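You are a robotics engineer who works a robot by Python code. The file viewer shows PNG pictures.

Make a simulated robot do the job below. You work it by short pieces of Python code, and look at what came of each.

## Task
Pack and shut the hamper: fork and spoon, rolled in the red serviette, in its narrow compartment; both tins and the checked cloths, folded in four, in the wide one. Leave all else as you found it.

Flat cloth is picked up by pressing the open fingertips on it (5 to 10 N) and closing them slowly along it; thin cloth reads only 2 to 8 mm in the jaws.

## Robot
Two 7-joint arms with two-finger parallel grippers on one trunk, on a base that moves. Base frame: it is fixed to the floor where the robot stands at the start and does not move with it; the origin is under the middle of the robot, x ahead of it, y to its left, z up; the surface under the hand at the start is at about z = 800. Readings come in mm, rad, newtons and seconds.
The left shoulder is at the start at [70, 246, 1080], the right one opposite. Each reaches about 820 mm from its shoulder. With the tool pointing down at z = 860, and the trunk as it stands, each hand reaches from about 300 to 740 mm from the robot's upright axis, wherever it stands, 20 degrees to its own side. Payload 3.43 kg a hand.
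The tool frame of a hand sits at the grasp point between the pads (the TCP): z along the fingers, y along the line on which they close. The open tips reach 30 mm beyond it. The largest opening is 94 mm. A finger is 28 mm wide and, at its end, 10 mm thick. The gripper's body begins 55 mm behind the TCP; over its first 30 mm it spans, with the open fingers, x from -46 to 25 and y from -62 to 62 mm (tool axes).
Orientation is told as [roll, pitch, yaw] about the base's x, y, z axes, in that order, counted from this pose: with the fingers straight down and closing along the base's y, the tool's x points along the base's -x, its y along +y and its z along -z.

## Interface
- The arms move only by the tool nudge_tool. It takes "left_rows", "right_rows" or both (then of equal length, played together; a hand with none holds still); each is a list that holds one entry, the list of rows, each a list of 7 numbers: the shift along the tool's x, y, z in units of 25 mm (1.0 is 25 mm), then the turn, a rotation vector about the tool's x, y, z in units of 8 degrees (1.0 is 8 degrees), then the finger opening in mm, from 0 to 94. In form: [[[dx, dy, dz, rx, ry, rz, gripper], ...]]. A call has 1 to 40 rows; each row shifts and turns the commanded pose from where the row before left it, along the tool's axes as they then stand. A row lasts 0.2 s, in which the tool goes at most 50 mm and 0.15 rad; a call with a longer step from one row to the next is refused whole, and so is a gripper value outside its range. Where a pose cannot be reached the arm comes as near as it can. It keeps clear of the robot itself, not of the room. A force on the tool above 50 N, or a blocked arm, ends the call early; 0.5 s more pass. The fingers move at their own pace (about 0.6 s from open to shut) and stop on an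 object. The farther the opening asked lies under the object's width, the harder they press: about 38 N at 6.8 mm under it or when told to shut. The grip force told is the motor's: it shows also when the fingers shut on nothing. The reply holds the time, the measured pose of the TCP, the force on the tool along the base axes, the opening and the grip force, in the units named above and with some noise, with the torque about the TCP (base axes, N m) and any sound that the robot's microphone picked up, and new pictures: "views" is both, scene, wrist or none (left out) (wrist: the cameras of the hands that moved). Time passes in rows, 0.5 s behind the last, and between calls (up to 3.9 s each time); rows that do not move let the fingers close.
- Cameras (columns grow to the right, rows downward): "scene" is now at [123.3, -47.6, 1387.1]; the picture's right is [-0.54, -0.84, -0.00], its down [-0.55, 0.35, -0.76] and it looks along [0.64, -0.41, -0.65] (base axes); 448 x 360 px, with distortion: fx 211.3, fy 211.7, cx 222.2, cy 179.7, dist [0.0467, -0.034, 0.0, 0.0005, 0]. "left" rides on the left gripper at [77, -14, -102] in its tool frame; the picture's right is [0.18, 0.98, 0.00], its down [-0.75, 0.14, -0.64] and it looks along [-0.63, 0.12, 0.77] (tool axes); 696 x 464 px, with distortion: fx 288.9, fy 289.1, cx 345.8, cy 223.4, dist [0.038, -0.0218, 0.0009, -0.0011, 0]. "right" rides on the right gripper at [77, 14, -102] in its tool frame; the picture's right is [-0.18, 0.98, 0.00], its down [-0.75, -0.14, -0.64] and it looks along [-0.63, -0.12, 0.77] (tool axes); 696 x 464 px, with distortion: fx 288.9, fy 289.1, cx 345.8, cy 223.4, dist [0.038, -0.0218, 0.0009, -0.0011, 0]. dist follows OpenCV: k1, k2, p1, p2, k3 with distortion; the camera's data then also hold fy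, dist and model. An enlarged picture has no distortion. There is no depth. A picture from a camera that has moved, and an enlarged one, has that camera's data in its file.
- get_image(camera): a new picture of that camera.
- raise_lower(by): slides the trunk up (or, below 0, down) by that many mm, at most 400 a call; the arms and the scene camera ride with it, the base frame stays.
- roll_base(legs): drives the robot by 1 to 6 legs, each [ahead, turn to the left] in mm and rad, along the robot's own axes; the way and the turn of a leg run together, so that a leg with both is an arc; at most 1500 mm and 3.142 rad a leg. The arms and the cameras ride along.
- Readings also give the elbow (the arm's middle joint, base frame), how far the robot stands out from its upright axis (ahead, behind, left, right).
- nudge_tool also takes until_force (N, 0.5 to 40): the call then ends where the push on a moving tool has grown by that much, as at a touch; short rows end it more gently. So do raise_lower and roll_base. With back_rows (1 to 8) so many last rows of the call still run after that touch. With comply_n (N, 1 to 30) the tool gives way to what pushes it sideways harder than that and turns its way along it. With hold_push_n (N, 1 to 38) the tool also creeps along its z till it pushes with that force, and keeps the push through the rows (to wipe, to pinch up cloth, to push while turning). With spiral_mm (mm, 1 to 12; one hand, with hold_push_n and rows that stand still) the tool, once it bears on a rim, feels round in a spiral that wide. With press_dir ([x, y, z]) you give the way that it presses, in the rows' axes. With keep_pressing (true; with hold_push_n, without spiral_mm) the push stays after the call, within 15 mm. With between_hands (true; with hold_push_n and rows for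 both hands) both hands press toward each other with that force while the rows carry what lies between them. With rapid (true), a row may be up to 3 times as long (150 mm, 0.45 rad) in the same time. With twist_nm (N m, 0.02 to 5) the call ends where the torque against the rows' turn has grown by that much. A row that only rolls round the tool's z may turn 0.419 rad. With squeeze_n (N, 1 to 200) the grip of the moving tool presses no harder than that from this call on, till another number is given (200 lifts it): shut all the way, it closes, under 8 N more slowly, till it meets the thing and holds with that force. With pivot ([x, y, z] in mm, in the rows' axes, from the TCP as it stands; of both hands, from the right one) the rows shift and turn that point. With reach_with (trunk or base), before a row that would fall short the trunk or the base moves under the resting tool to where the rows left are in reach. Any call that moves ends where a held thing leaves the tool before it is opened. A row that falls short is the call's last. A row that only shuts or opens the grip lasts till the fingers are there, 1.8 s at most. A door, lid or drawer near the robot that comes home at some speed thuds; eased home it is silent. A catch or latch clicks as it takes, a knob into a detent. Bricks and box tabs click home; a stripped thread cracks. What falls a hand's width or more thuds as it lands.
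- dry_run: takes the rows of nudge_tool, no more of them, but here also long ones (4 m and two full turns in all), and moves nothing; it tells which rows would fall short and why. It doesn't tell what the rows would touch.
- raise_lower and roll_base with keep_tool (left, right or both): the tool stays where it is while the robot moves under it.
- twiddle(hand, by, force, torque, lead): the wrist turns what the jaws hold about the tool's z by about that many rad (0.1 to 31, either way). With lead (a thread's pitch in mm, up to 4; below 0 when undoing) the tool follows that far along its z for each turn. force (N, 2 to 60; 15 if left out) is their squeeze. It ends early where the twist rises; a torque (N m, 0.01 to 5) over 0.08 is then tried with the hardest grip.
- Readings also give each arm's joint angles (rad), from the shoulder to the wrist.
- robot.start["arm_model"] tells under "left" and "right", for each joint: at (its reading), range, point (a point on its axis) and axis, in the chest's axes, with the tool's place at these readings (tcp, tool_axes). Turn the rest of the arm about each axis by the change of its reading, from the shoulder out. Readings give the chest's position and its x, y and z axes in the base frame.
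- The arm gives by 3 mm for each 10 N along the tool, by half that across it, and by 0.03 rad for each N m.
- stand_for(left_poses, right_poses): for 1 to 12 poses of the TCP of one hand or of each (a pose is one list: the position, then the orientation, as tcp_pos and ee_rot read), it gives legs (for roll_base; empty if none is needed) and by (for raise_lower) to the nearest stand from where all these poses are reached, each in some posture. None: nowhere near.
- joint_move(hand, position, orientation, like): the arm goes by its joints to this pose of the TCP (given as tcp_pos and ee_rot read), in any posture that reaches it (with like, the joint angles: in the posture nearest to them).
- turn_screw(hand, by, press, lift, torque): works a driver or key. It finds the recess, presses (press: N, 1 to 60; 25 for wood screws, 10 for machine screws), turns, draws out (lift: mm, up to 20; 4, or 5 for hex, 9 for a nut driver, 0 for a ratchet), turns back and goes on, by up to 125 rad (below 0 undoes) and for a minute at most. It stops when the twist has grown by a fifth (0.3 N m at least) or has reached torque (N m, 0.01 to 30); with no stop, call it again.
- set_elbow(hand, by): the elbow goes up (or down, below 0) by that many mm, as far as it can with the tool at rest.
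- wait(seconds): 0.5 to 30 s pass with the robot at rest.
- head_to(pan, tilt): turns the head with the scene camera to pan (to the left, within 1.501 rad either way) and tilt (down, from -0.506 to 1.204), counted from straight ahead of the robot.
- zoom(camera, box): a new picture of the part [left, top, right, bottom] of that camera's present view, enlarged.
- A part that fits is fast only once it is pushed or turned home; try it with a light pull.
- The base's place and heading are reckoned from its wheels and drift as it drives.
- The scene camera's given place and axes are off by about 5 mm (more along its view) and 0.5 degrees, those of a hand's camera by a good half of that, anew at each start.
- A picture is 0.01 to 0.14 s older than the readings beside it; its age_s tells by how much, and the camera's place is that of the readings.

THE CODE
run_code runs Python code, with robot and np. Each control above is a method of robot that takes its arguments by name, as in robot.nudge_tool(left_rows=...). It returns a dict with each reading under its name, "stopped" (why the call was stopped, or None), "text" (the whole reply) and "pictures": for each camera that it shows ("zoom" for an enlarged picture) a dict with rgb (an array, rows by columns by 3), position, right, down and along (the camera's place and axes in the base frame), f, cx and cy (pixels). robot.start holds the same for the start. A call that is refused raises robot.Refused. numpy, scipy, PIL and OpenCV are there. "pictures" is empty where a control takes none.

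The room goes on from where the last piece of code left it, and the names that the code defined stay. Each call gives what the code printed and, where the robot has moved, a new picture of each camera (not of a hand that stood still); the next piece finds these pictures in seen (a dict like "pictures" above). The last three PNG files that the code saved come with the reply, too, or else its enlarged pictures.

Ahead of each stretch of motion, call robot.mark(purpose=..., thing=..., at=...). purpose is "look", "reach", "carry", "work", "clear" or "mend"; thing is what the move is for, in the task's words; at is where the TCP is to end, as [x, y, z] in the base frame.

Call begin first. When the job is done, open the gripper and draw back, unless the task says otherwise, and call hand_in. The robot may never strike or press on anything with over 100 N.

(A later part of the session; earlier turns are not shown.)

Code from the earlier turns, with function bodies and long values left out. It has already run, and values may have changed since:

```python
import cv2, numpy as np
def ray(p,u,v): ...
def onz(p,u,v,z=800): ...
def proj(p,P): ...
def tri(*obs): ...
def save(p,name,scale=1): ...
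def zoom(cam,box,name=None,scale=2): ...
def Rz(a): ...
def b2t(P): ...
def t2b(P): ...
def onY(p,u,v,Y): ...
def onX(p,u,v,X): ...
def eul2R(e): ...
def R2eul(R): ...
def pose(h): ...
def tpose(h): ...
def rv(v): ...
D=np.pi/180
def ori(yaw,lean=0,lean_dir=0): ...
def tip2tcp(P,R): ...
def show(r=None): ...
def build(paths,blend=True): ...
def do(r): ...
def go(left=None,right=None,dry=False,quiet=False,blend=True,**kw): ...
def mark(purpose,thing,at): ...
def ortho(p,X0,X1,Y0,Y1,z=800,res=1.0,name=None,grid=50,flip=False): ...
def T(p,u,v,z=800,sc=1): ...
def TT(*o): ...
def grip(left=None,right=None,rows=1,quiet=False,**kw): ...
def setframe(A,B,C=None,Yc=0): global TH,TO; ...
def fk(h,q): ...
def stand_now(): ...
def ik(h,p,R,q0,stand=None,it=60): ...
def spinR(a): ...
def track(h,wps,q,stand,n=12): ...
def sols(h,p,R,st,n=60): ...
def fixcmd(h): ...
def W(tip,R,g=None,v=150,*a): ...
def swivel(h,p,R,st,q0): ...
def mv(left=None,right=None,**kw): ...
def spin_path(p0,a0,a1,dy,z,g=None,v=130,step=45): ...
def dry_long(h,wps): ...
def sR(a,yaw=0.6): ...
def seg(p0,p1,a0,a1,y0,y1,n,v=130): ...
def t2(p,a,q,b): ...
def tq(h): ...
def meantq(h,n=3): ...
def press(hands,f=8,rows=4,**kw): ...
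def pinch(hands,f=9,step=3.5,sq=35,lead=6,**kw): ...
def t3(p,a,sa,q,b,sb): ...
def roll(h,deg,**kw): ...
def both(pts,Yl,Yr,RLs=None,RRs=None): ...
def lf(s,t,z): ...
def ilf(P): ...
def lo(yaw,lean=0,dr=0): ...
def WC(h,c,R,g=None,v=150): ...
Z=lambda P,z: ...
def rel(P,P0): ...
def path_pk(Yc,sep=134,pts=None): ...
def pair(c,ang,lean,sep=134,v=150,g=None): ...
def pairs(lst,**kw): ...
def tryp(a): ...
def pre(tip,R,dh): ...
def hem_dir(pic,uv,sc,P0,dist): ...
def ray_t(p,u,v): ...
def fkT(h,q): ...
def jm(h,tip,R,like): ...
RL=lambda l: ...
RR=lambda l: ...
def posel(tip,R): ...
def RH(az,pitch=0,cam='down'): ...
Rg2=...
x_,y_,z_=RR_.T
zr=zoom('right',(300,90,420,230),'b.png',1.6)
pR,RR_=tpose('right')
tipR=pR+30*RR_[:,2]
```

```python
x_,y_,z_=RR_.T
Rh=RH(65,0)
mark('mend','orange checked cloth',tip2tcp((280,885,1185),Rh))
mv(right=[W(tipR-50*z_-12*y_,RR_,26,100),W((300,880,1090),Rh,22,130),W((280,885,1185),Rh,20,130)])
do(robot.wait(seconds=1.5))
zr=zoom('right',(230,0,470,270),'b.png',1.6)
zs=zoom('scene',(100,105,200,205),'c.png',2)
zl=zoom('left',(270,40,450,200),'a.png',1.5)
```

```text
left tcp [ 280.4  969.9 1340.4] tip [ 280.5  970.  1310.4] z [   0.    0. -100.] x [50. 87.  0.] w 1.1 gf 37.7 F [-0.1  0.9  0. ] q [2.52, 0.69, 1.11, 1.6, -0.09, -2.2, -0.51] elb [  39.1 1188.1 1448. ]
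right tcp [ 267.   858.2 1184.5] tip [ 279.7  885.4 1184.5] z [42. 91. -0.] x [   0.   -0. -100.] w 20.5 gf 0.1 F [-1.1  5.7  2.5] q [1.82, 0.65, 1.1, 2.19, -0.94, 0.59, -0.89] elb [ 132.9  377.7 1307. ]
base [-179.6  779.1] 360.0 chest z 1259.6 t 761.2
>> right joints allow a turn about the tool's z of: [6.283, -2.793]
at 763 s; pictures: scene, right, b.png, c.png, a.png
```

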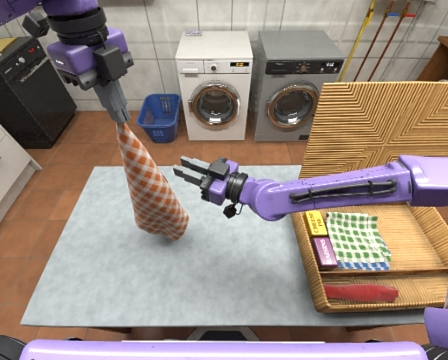

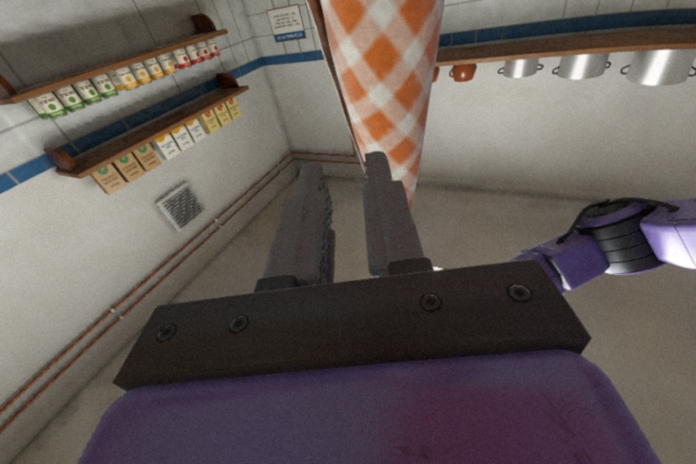

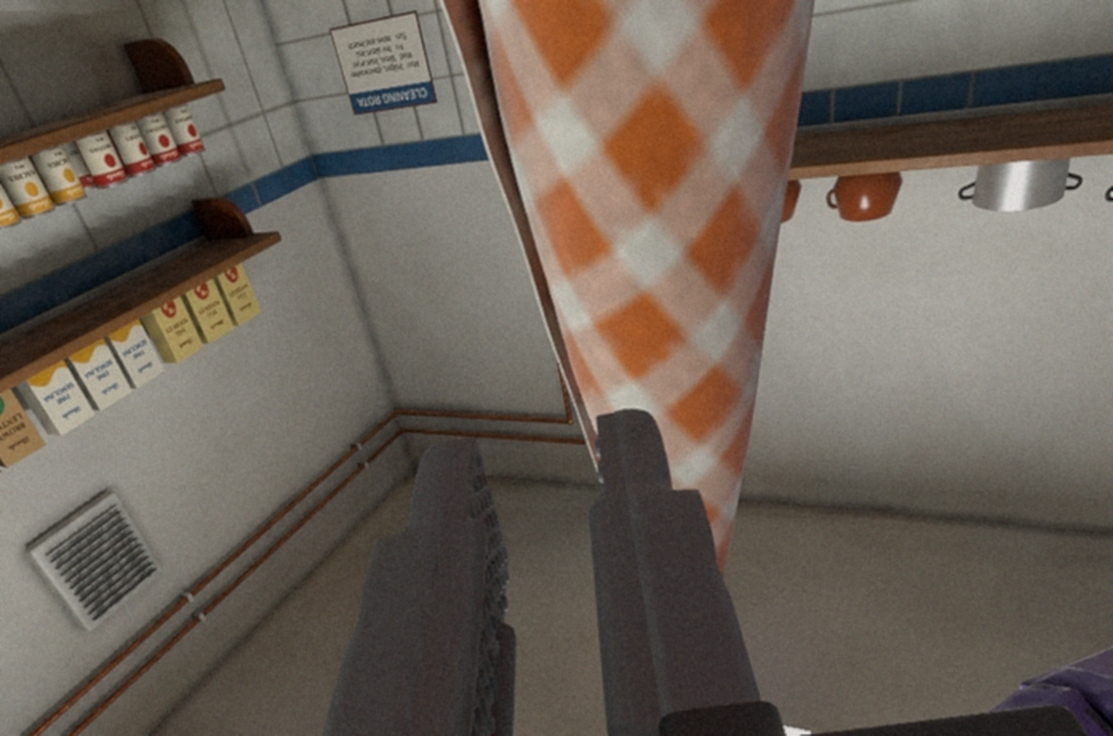

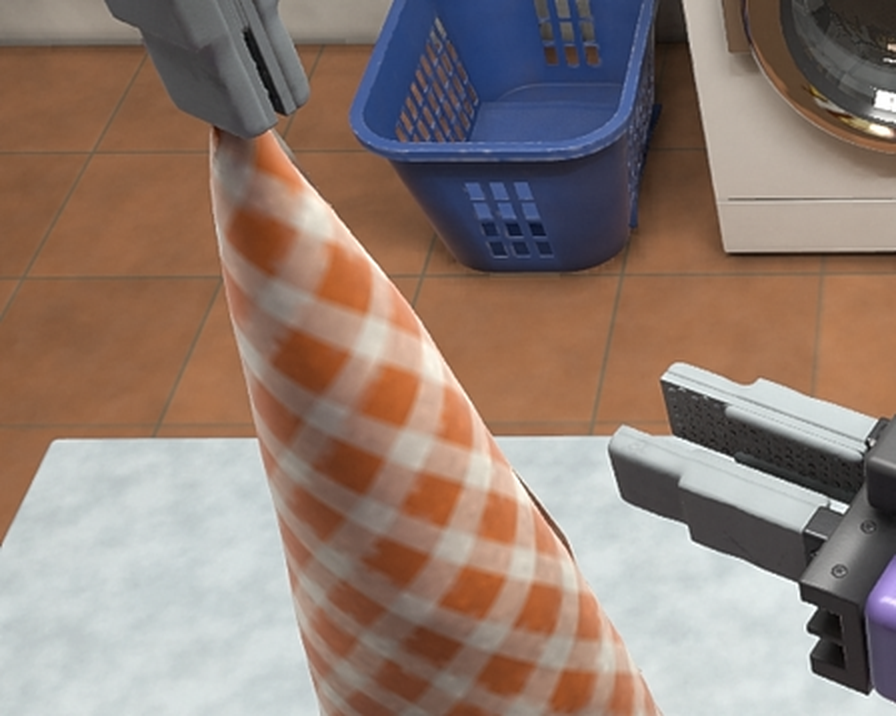

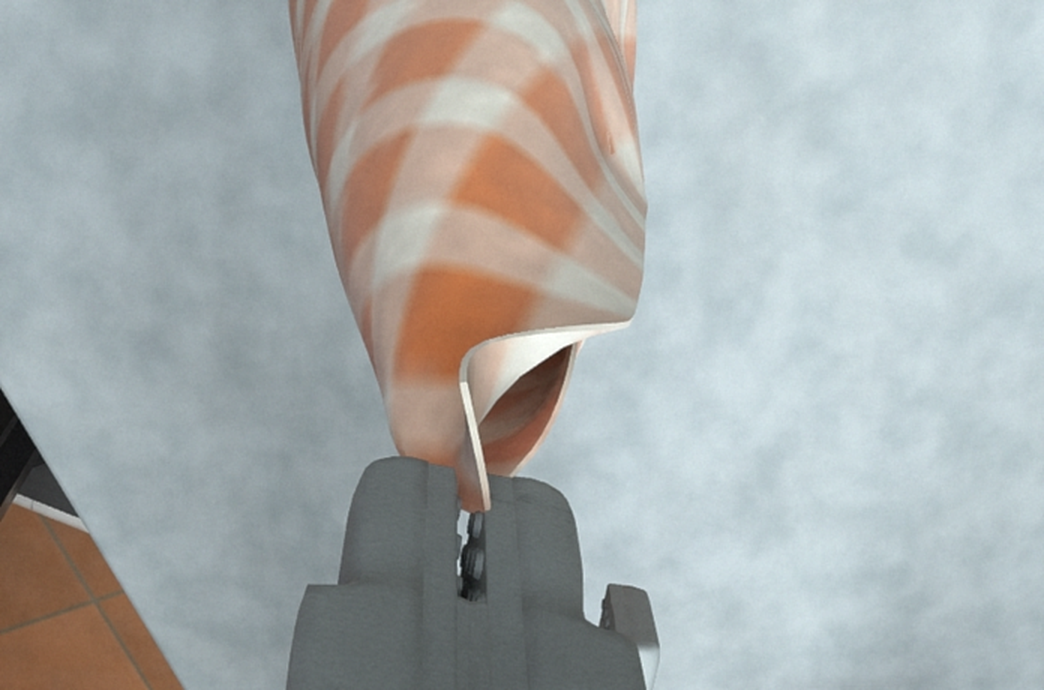

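```python
Rh=RH(70,0)
mv(right=[W((288,925,1238),Rh,22,90)])
zr=zoom('right',(270,40,430,260),'b.png',1.6)
zl=zoom('left',(300,60,450,190),'a.png',1.5)
zs=zoom('scene',(105,105,185,175),'c.png',2)
```

```text
left tcp [ 280.5  970.  1340.4] tip [ 280.6  970.  1310.4] z [   0.    0. -100.] x [50. 87.  0.] w 1.1 gf 38.1 F [-0.2  1.   0.2] q [2.52, 0.69, 1.11, 1.6, -0.1, -2.2, -0.51] elb [  39.6 1189.5 1449. ]
right tcp [ 277.9  897.1 1237.6] tip [ 288.2  925.3 1237.6] z [34. 94. -0.] x [   0.   -0. -100.] w 20.5 gf 0.1 F [-1.1  5.6  1.6] q [1.86, 0.56, 1.23, 2.06, -0.85, 0.41, -0.76] elb [ 142.3  402.1 1326. ]
base [-179.6  779.1] 360.0 chest z 1260.7 t 764.8
>> right joints allow a turn about the tool's z of: [6.283, -2.967]
at 765 s; pictures: scene, right, b.png, a.png, c.png
```

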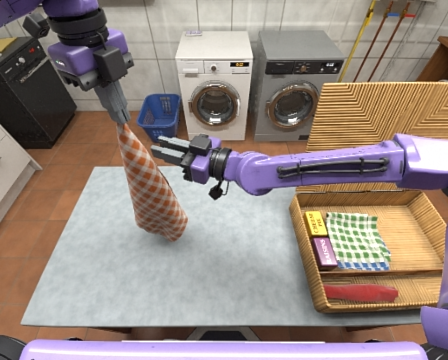

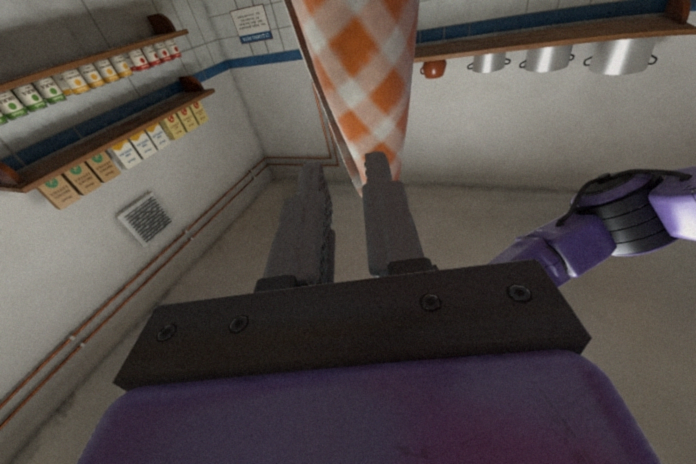

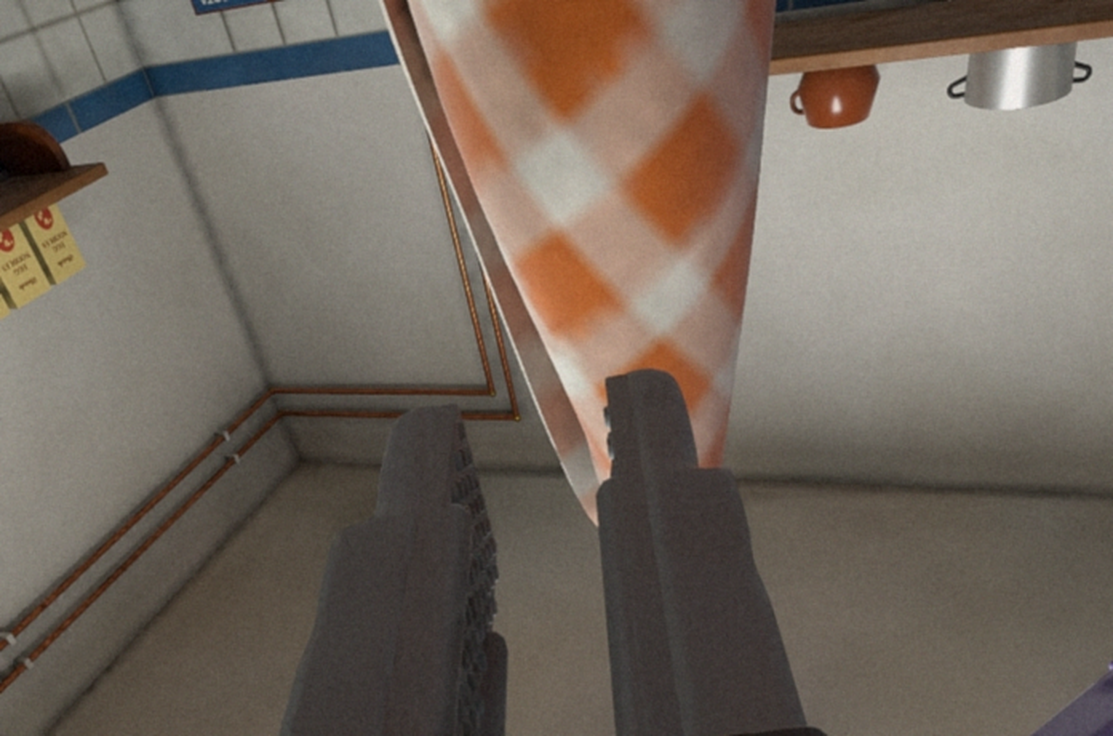

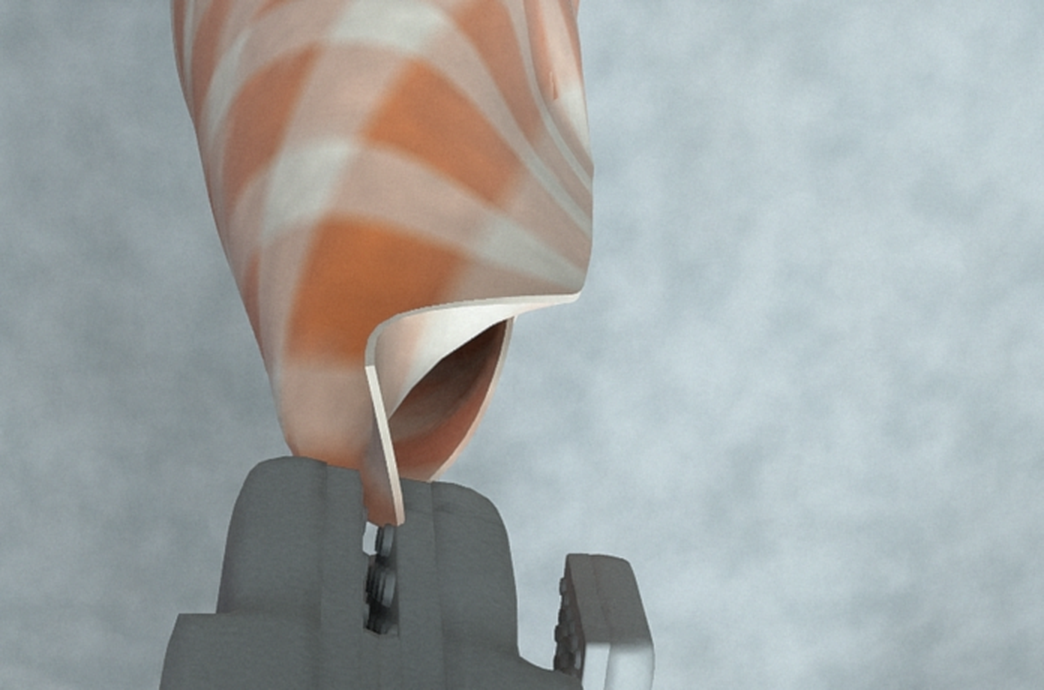

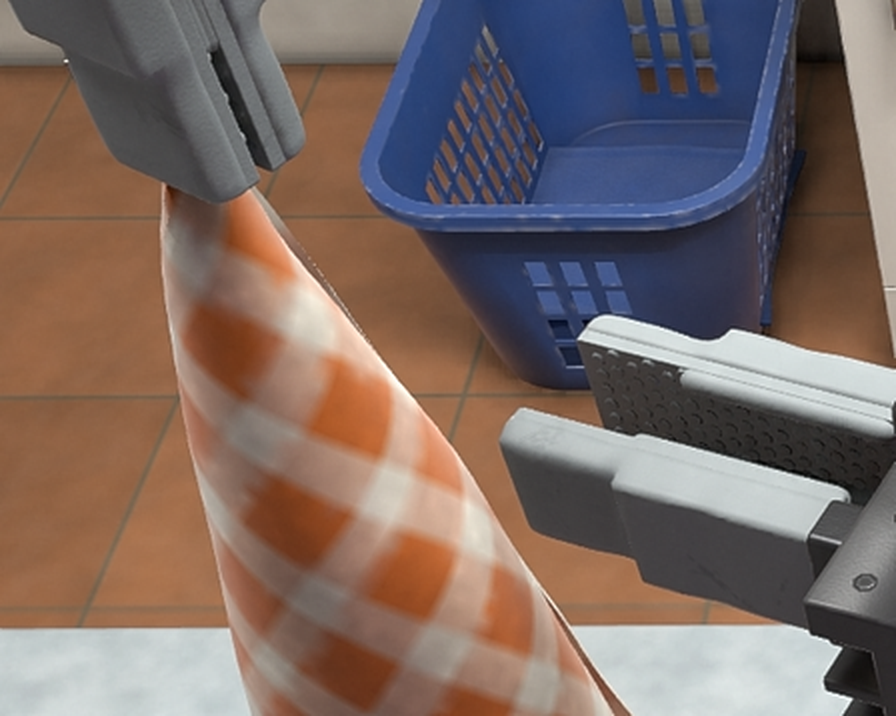

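```python
pR,RR_=tpose('right'); tipR=pR+30*RR_[:,2]
lc=np.array([(370,365),(385,325),(420,310),(470,302),(530,297),(580,295)],float)
lc=np.concatenate([np.linspace(a_,b_,20) for a_,b_ in zip(lc[:-1],lc[1:])])
for b_ in [(385,10),(420,110),(450,185),(480,260),(520,370),(560,460),(592,520)]:
    best=min([(t3(zl,a_,1.5,zr,b_,1.6)[1][0],tuple(a_)) for a_ in lc]); P=t3(zl,best[1],1.5,zr,b_,1.6)[0]
    print(b_,best[0],np.round(best[1]),P,RR_.T@(P-tipR))
ic=np.array([(432,478),(470,440),(495,385),(512,320)],float); ic=np.concatenate([np.linspace(a_,b_,20) for a_,b_ in zip(ic[:-1],ic[1:])])
for b_ in [(440,95),(480,195),(520,275),(560,360),(595,460)]:
    best=min([(t3(zl,a_,1.5,zr,b_,1.6)[1][0],tuple(a_)) for a_ in ic]); P=t3(zl,best[1],1.5,zr,b_,1.6)[0]
    print('inner',b_,best[0],np.round(best[1]),P,RR_.T@(P-tipR))
```

```text
(385, 10) 0.1 [569. 295.] [ 307.7  944.9 1179.2] [ 58.4 -11.6  25.1]
(420, 110) 0.1 [575. 295.] [ 308.6  949.8 1193.2] [ 44.4 -10.7  30.1]
(450, 185) 0.0 [580. 295.] [ 309.1  954.5 1205.8] [31.7 -9.7 34.6]
(480, 260) 0.3 [580. 295.] [ 309.2  959.8 1220.3] [17.2 -8.  39.6]
(520, 370) 1.2 [580. 295.] [ 309.7  969.  1246. ] [-8.4 -5.3 48.5]
(560, 460) 1.4 [580. 295.] [ 309.6  979.4 1273.5] [-36.   -1.7  58.1]
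(592, 520) 1.0 [580. 295.] [ 309.   988.5 1296.8] [-59.3   1.9  66.4]
inner (440, 95) 2.7 [512. 320.] [ 300.1  946.8 1190.2] [47.4 -3.8 24.3]
inner (480, 195) 2.6 [507. 341.] [ 298.9  949.8 1205.5] [32.1 -1.7 26.8]
inner (520, 275) 1.8 [508. 334.] [ 299.5  957.6 1221.9] [15.6  0.5 34.3]
inner (560, 360) 1.0 [509. 330.] [ 299.8  966.6 1242.8] [-5.3  3.2 42.8]
inner (595, 460) 1.1 [506. 344.] [ 300.2  976.3 1271.5] [-34.    6.1  52. ]
at 765 s; pictures: none, as the robot has not moved
```

```python
H=np.array([309.7,968,1243.]); dn=np.array([307.7,944.9,1179.2])-np.array([309.6,979.4,1273.5]); dn/=np.linalg.norm(dn)
zz=np.array([np.cos(72*D),np.sin(72*D),0]); zz-=dn*(zz@dn); zz/=np.linalg.norm(zz); Rh=np.stack([dn,np.cross(zz,dn),zz],1); print(Rh)
x_,y_,z_=Rh.T
mark('reach','orange checked cloth',tip2tcp(H+22*z_-5*y_,Rh))
mv(right=[W(H-18*z_-5*y_,Rh,17,50),W(H+22*z_-5*y_,Rh,17,40)])
zr=zoom('right',(270,60,430,260),'b.png',1.6)
zl=zoom('left',(300,60,450,190),'a.png',1.5)
zs=zoom('scene',(105,105,185,175),'c.png',2)
```

```text
[[-0.  -0.9  0.3]
 [-0.3  0.3  0.9]
 [-0.9 -0.1 -0.3]]
left tcp [ 280.7  970.2 1340.4] tip [ 280.7  970.2 1310.4] z [   0.    0. -100.] x [50. 87.  0.] w 1.1 gf 38.7 F [-0.   0.8 -0.2] q [2.52, 0.69, 1.11, 1.6, -0.1, -2.2, -0.51] elb [  39.6 1189.5 1449. ]
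right tcp [ 312.   960.3 1246.1] tip [ 321.7  986.8 1236.1] z [ 32.  89. -33.] x [ -2. -35. -94.] w 17.5 gf 0.0 F [-0.2  4.9  0.9] q [2.22, 0.2, 1.06, 1.75, -0.47, 0.07, -0.61] elb [ 128.9  499.8 1423. ]
base [-179.6  779.1] 360.0 chest z 1260.7 t 767.7
>> right joints allow a turn about the tool's z of: [6.283, -3.491]
at 769 s; pictures: scene, right, b.png, a.png, c.png
```

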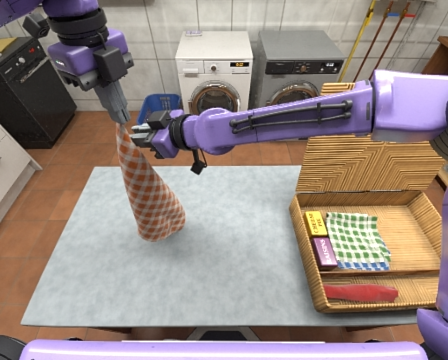

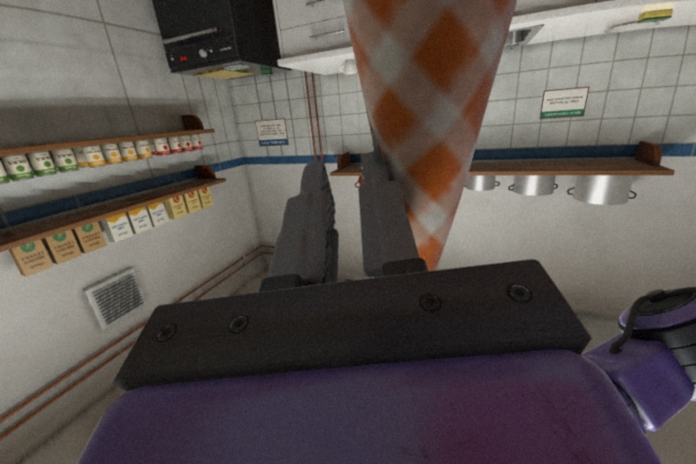

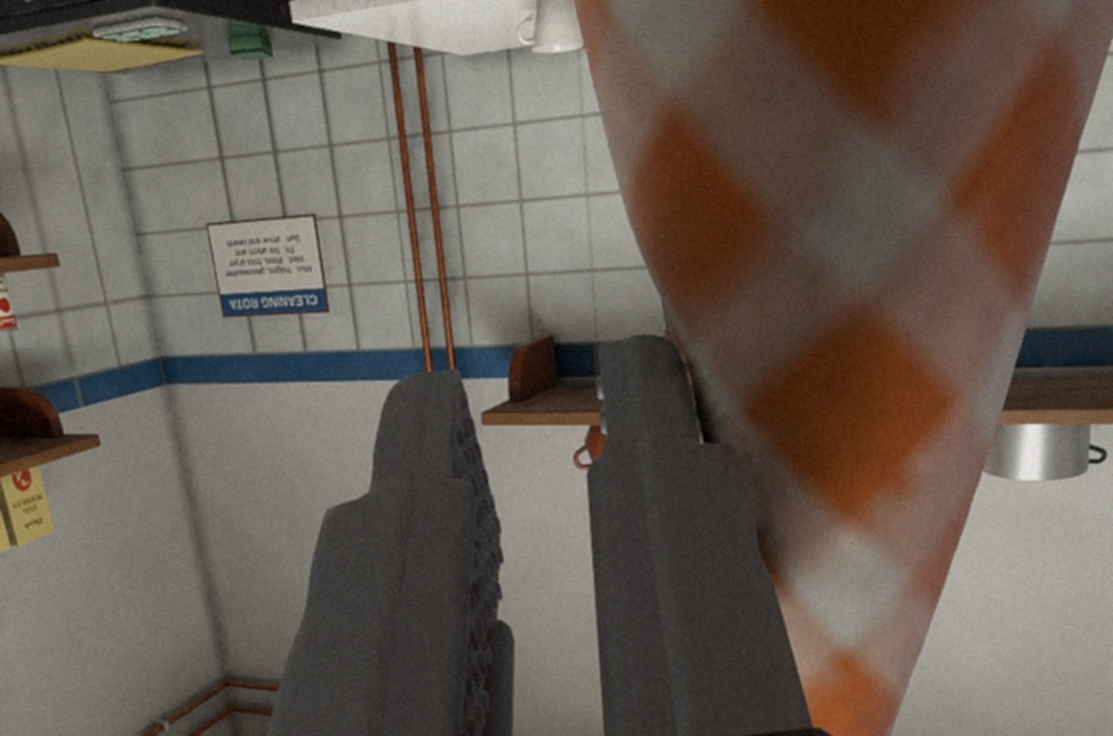

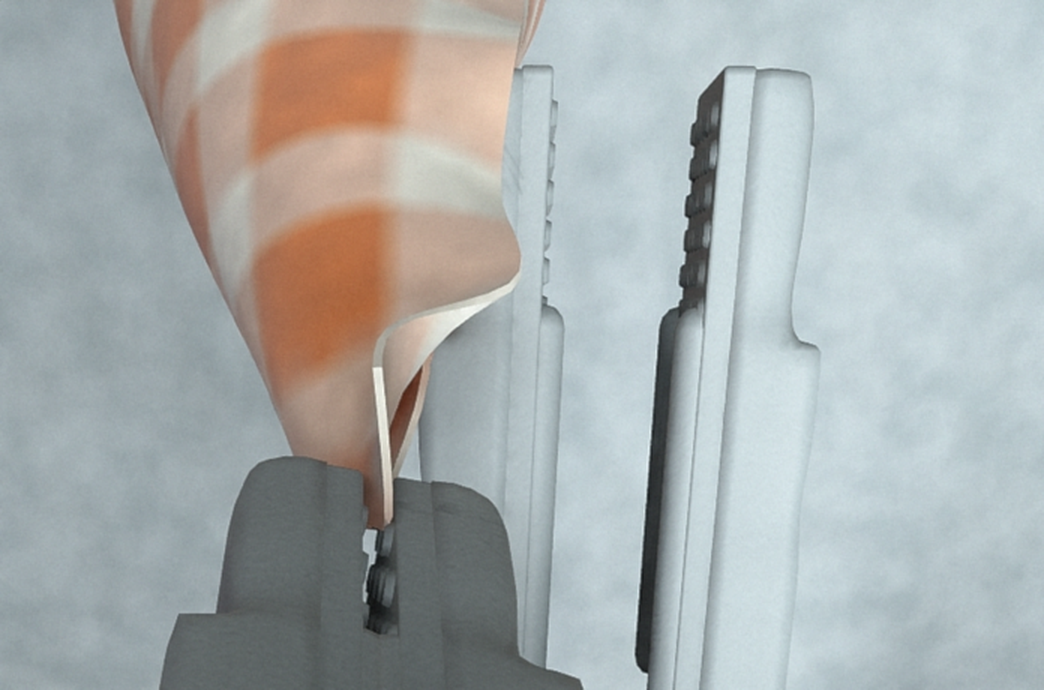

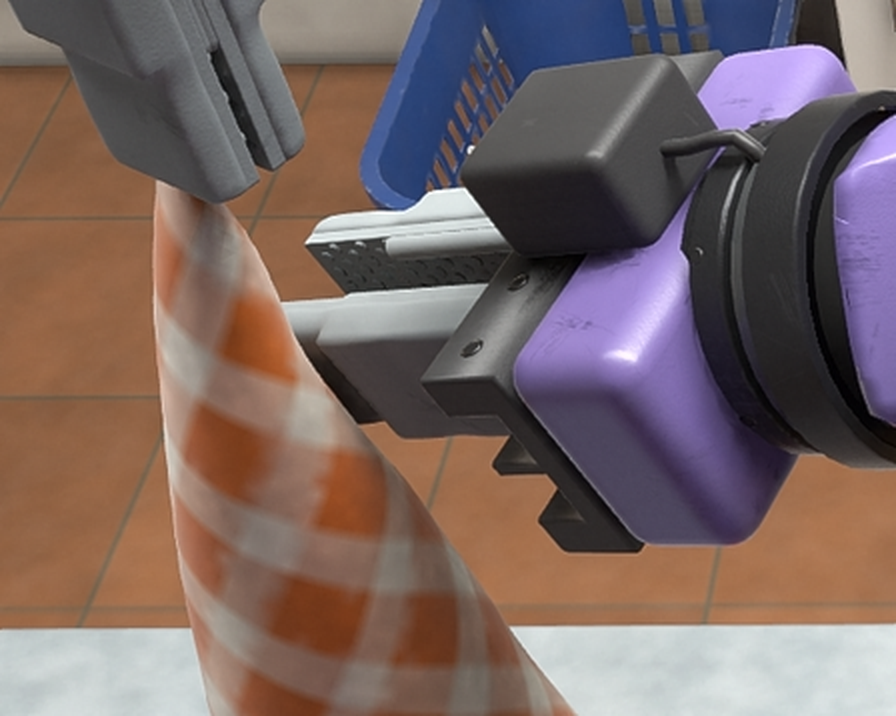

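```python
pR,RR_=tpose('right'); tipR=pR+30*RR_[:,2]; x_,y_,z_=RR_.T
def RB(az,pitch,side=1):
    """tool pitched up, closing direction in the vertical plane of az; camera to the left (side=1) or right of az"""
    z=np.array([np.cos(az*D)*np.cos(pitch*D),np.sin(az*D)*np.cos(pitch*D),np.sin(pitch*D)])
    x=side*np.array([-np.sin(az*D),np.cos(az*D),0]); return np.stack([x,np.cross(z,x),z],1)
for zt,XY in [(1400,(280,970)),(1400,(300,990)),(1420,(330,990))]:
    print(zt,XY,tryp(dict(left=[W((*XY,1330),ori(-135),0,100),W((*XY,zt),ori(-190),0,100)])))
for az in (75,60):
    a=dict(right=[W(tipR-70*z_-15*y_,RR_,20,100),W((270,850,1130),RH(70,10)@Rz(-45*D),24,150),W((260,860,1050),RB(az,45),26,150),W((275,935,1065),RB(az,45),26,150)])
    print(az,tryp(a), (RH(70,10)@Rz(-45*D))[:,0],RB(az,45)[:,0])
```

```text
1400 (280, 970) dry 14 rows: ['every row is in reach']

1400 (300, 990) dry 14 rows: ['every row is in reach']

1420 (330, 990) dry 14 rows: ['every row is in reach']

75 dry 32 rows: ['every row is in reach']
 [ 0.7 -0.1 -0.7] [-1.   0.3  0. ]
60 dry 31 rows: ['every row is in reach']
 [ 0.7 -0.1 -0.7] [-0.9  0.5  0. ]
at 772 s; pictures: scene
```

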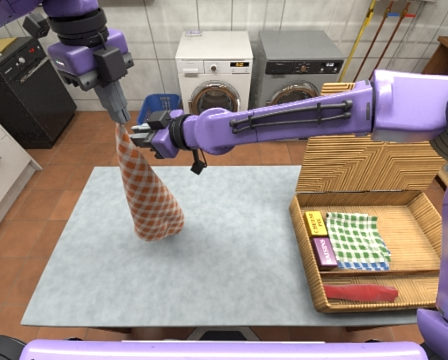

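```python
a=dict(right=[W(tipR-75*z_-12*y_,RR_,20,110),W((280,850,1120),RH(72,12)@Rz(45*D),24,150),W((285,875,1055),RB(75,48),28,150)],
       left=[W((281,971,1312),ori(-121),0,100),W((300,980,1370),ori(-155),0,100),W((320,990,1420),ori(-190),0,100)])
mark('mend','orange checked cloth',tip2tcp((285,875,1055),RB(75,48)))
mv(**a)
do(robot.wait(seconds=2.0))
zr=zoom('right',(150,0,550,280),'b.png',1.6)
zs=zoom('scene',(105,105,225,235),'c.png',2)
```

```text
left tcp [ 320.   989.8 1450.4] tip [ 320.1  989.7 1420.4] z [   1.   -0. -100.] x [ 98. -18.   1.] w 1.1 gf 38.1 F [-0.5  0.1 -0.3] q [2.58, 0.41, 1.01, 1.02, 0.32, -2.63, -1.72] elb [  50.3 1118.2 1484. ]
right tcp [ 279.5  856.5 1032.8] tip [ 284.7  875.9 1055.1] z [17. 65. 74.] x [-97.  26.  -0.] w 26.6 gf 0.1 F [-2.6  5.   4.6] q [0.37, 0.13, 2.22, 1.19, 0.4, -1.39, -0.62] elb [ 12.1 517.3 996. ]
base [-179.6  779.1] 360.0 chest z 1260.2 t 777.1
>> left joints allow a turn about the tool's z of: [1.571, -5.585]
>> right joints allow a turn about the tool's z of: [3.84, -2.618]
at 780 s; pictures: scene, right, left, b.png, c.png
```

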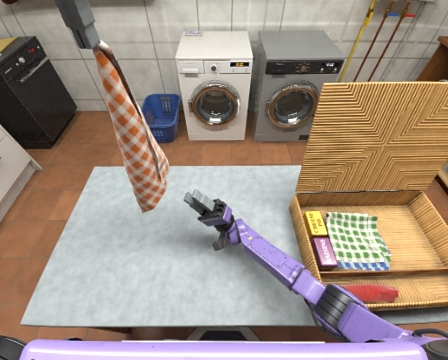

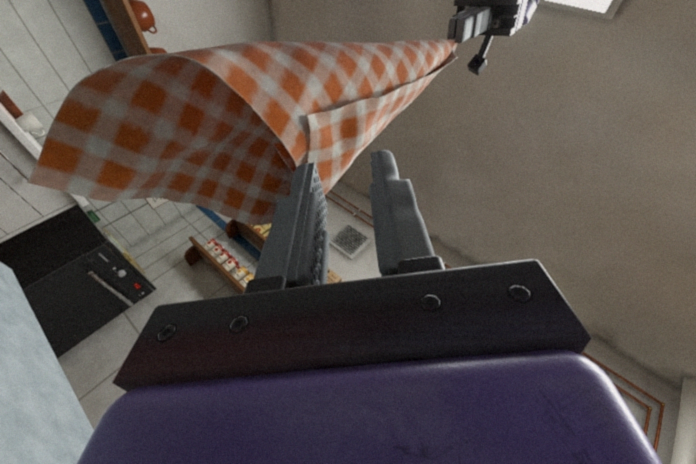

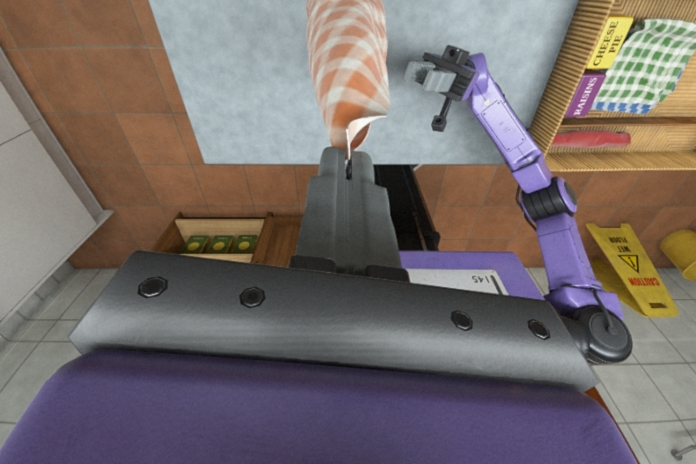

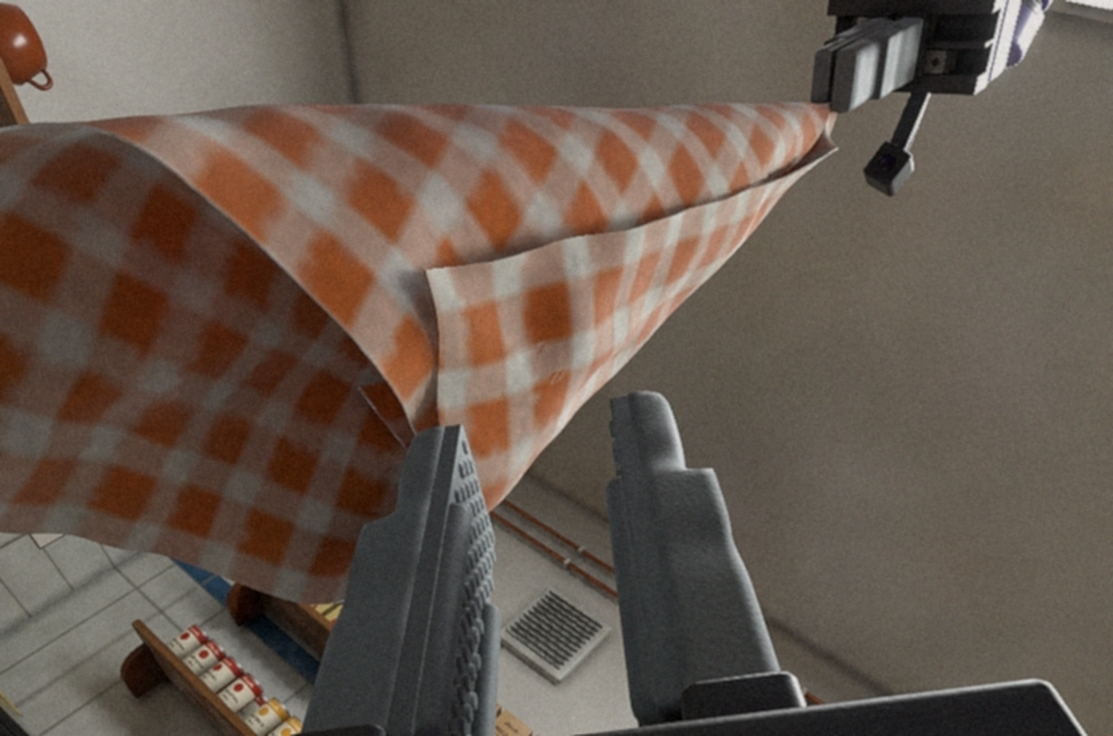

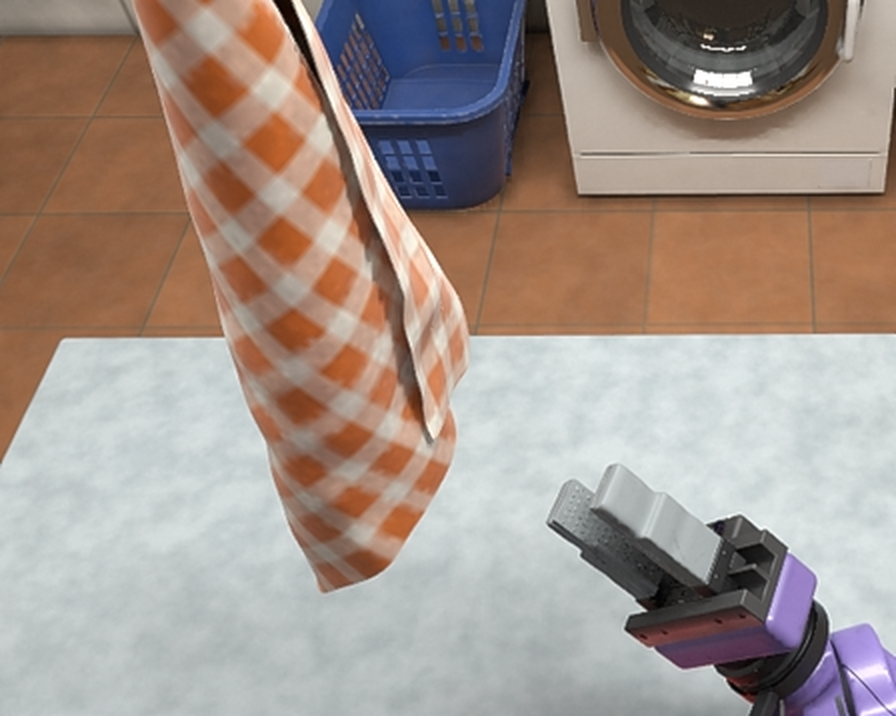

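```python
zr=zoom('right',(250,85,370,185),'b.png',1.6)
zs=zoom('scene',(135,145,185,205),'c.png',2.2)
```

```text
at 780 s; pictures: b.png, c.png
```

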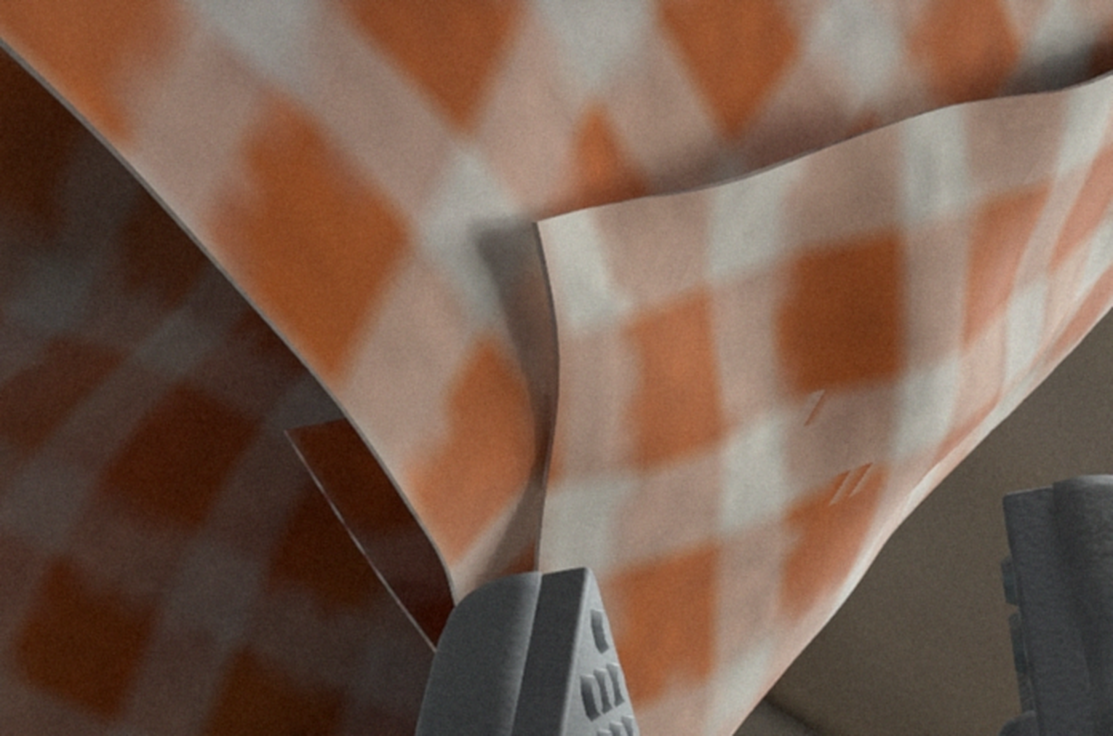

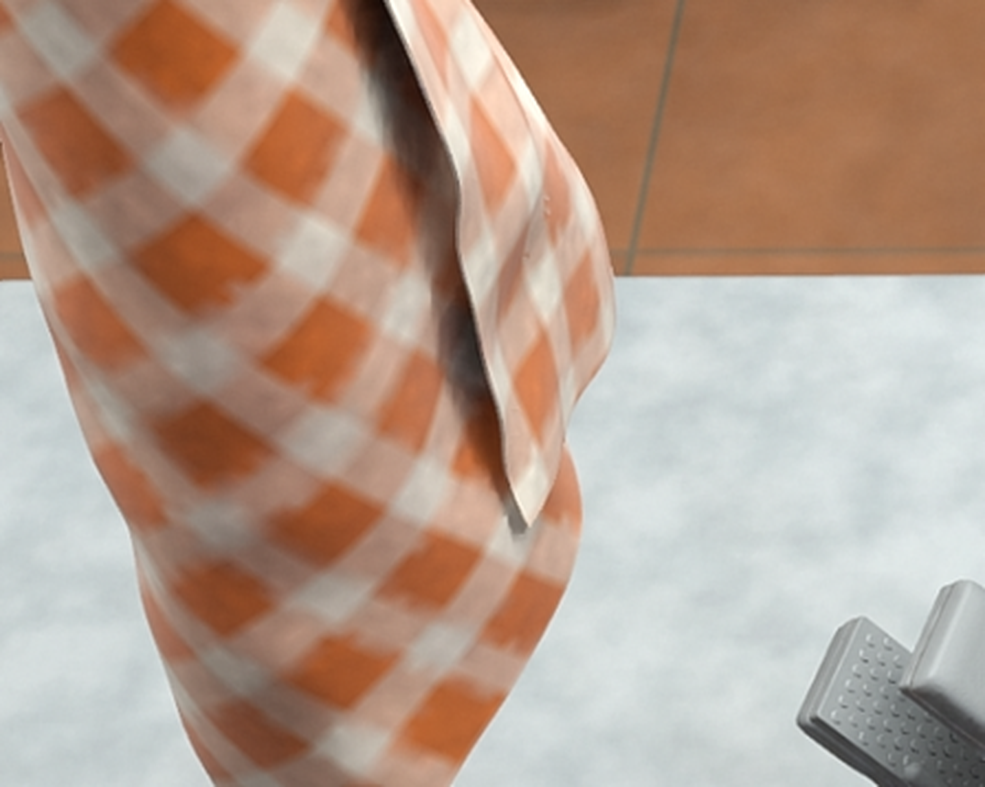

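```python
Pts={}
for nm,a_,b_ in [('tip',(528,527),(537,222)),('c11',(535,392),(675,385)),('c21',(582,305),(665,630)),('c12',(492,150),(840,310)),('hem1',(563,440),(550,460)),('inW',(520,545),(470,215)),('inO1',(522,615),(310,250)),('inO1b',(562,495),(310,250)),('inO2',(562,490),(475,450)),('inO3',(428,568),(430,40)),('inO4',(480,450),(600,160))]:
    P,e=t3(zs,a_,2.2,zr,b_,1.6); Pts[nm]=P; print(nm,P,e)
sd=Pts['c21']-Pts['c11']; sd/=np.linalg.norm(sd); up=Pts['c12']-Pts['c11']; up-=sd*(up@sd); up/=np.linalg.norm(up); nn=np.cross(sd,up); print(sd*100,up*100,nn*100)
for k,P in Pts.items(): print(k,np.array([sd,up,nn])@(P-Pts['tip']))
```

```text
tip [ 292.2  940.8 1091.7] [1.3, 1.3]
c11 [ 316.2  939.6 1107.1] [0.6, 0.6]
c21 [ 344.8  936.4 1101.3] [1.4, 1.4]
c12 [ 336.6  947.8 1151.9] [7.5, 7.5]
hem1 [ 316.9  938.7 1089.1] [1.9, 1.9]
inW [ 290.9  943.7 1086.6] [1.8, 1.8]
inO1 [ 286.6  945.6 1068.8] [0.7, 0.7]
inO1b [ 300.6  946.1 1078.2] [12.6, 12.6]
inO2 [ 310.9  939.5 1079.9] [1.5, 1.5]
inO3 [ 280.6  957.6 1094.5] [0.3, 0.3]
inO4 [ 297.2  948.7 1109.2] [2.9, 2.9]
[ 97.4 -11.  -19.7] [21.5 19.  95.8] [ -6.7 -97.6  20.9]
tip [0. 0. 0.]
c11 [20.5 19.7  2.8]
c21 [49.8 19.7  2.8]
c12 [30.6 68.5  2.8]
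hem1 [24.8  2.5 -0.2]
inW [-0.6 -4.6 -3.8]
inO1 [ -1.4 -22.2  -9.1]
inO1b [ 10.2 -10.1  -8.6]
inO2 [20.7 -7.5 -2.5]
inO3 [-13.7   3.3 -15.1]
inO4 [ 0.5 19.4 -4.4]
at 780 s; pictures: none, as the robot has not moved
```

```python
zr_prev=zr
mark('reach','orange checked cloth',tip2tcp((310,935,1058),RB(80,60)))
mv(right=[W((318,925,1058),RB(80,60),22,70)])
zr=zoom('right',(220,60,440,240),'b.png',1.6)
zs=zoom('scene',(125,145,205,225),'c.png',2.2)
```

```text
dry 6 rows: ["right hand would fall short: row 5, 6 (row 5: the arm would meet the robot's body; short by 7.0 mm and 0.017 rad; the last pose is in reach with the trunk moved by -100.0 mm; with reach_with the robot looks for a place from which the rows are in reach)"]

Traceback (most recent call last):
  File "code290", line 3, in <module>
    mv(right=[W((318,925,1058),RB(80,60),22,70)])
    ~~^^^^^^^^^^^^^^^^^^^^^^^^^^^^^^^^^^^^^^^^^^^
  File "code39", line 7, in mv
    print(b.getvalue()); raise RuntimeError('not in reach')
                         ^^^^^^^^^^^^^^^^^^^^^^^^^^^^^^^^^^
RuntimeError: not in reach
at 780 s; pictures: scene
```

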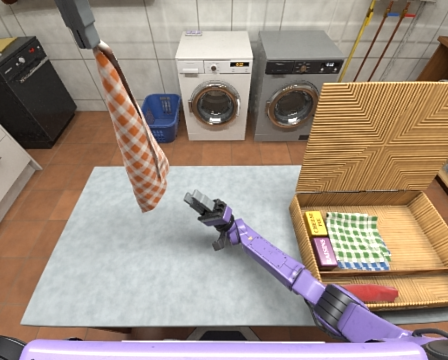

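```python
for Lp in [(310,900,1440),(320,910,1440),(320,900,1425)]:
    for pt in (62,75):
        a=dict(left=[W(Lp,ori(-190),0,70),W(Lp,ori(-190),0,70)],right=[W((308,835,1075),RB(80,pt),22,70),W((325,880,1135),RB(80,pt),22,70)])
        print(Lp,pt,tryp(a))
```

```text
(310, 900, 1440) 62 dry 14 rows: ['every row is in reach']

(310, 900, 1440) 75 dry 14 rows: ['every row is in reach']

(320, 910, 1440) 62 dry 13 rows: ['every row is in reach']

(320, 910, 1440) 75 dry 14 rows: ['every row is in reach']

(320, 900, 1425) 62 dry 13 rows: ['every row is in reach']

(320, 900, 1425) 75 dry 14 rows: ['every row is in reach']
at 780 s; pictures: scene
```

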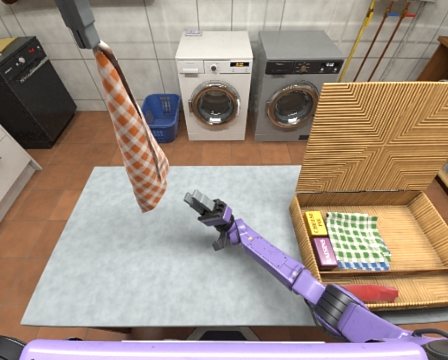

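```python
mark('reach','orange checked cloth',tip2tcp((312,832,1072),RB(82,66)))
mv(left=[W((310,900,1440),ori(-190),0,60)],right=[W((312,832,1072),RB(82,66),22,60)])
do(robot.wait(seconds=2.0))
zr=zoom('right',(220,40,440,240),'b.png',1.6)
zs=zoom('scene',(145,135,225,215),'c.png',2.2)
```

```text
left tcp [ 310.   899.6 1470. ] tip [ 310.2  899.5 1440. ] z [   1.   -0. -100.] x [ 98. -18.   1.] w 1.1 gf 37.8 F [-0.2  0.4 -0.1] q [2.59, 0.17, 0.98, 0.86, 0.5, -2.65, -1.62] elb [  56.2 1050.1 1498. ]
right tcp [ 310.1  820.1 1044.6] tip [ 311.8  832.3 1071.9] z [ 6. 41. 91.] x [-99.  14.  -0.] w 23.6 gf 0.0 F [-3.2  4.1  5.2] q [0.55, -0.04, 2.23, 0.76, 0.82, -2.02, -0.21] elb [  56.9  567.4 1024. ]
base [-179.6  779.1] 360.0 chest z 1260.4 t 782.2
>> left joints allow a turn about the tool's z of: [1.571, -5.061]
>> right joints allow a turn about the tool's z of: [3.316, -2.793]
at 785 s; pictures: scene, right, left, b.png, c.png
```

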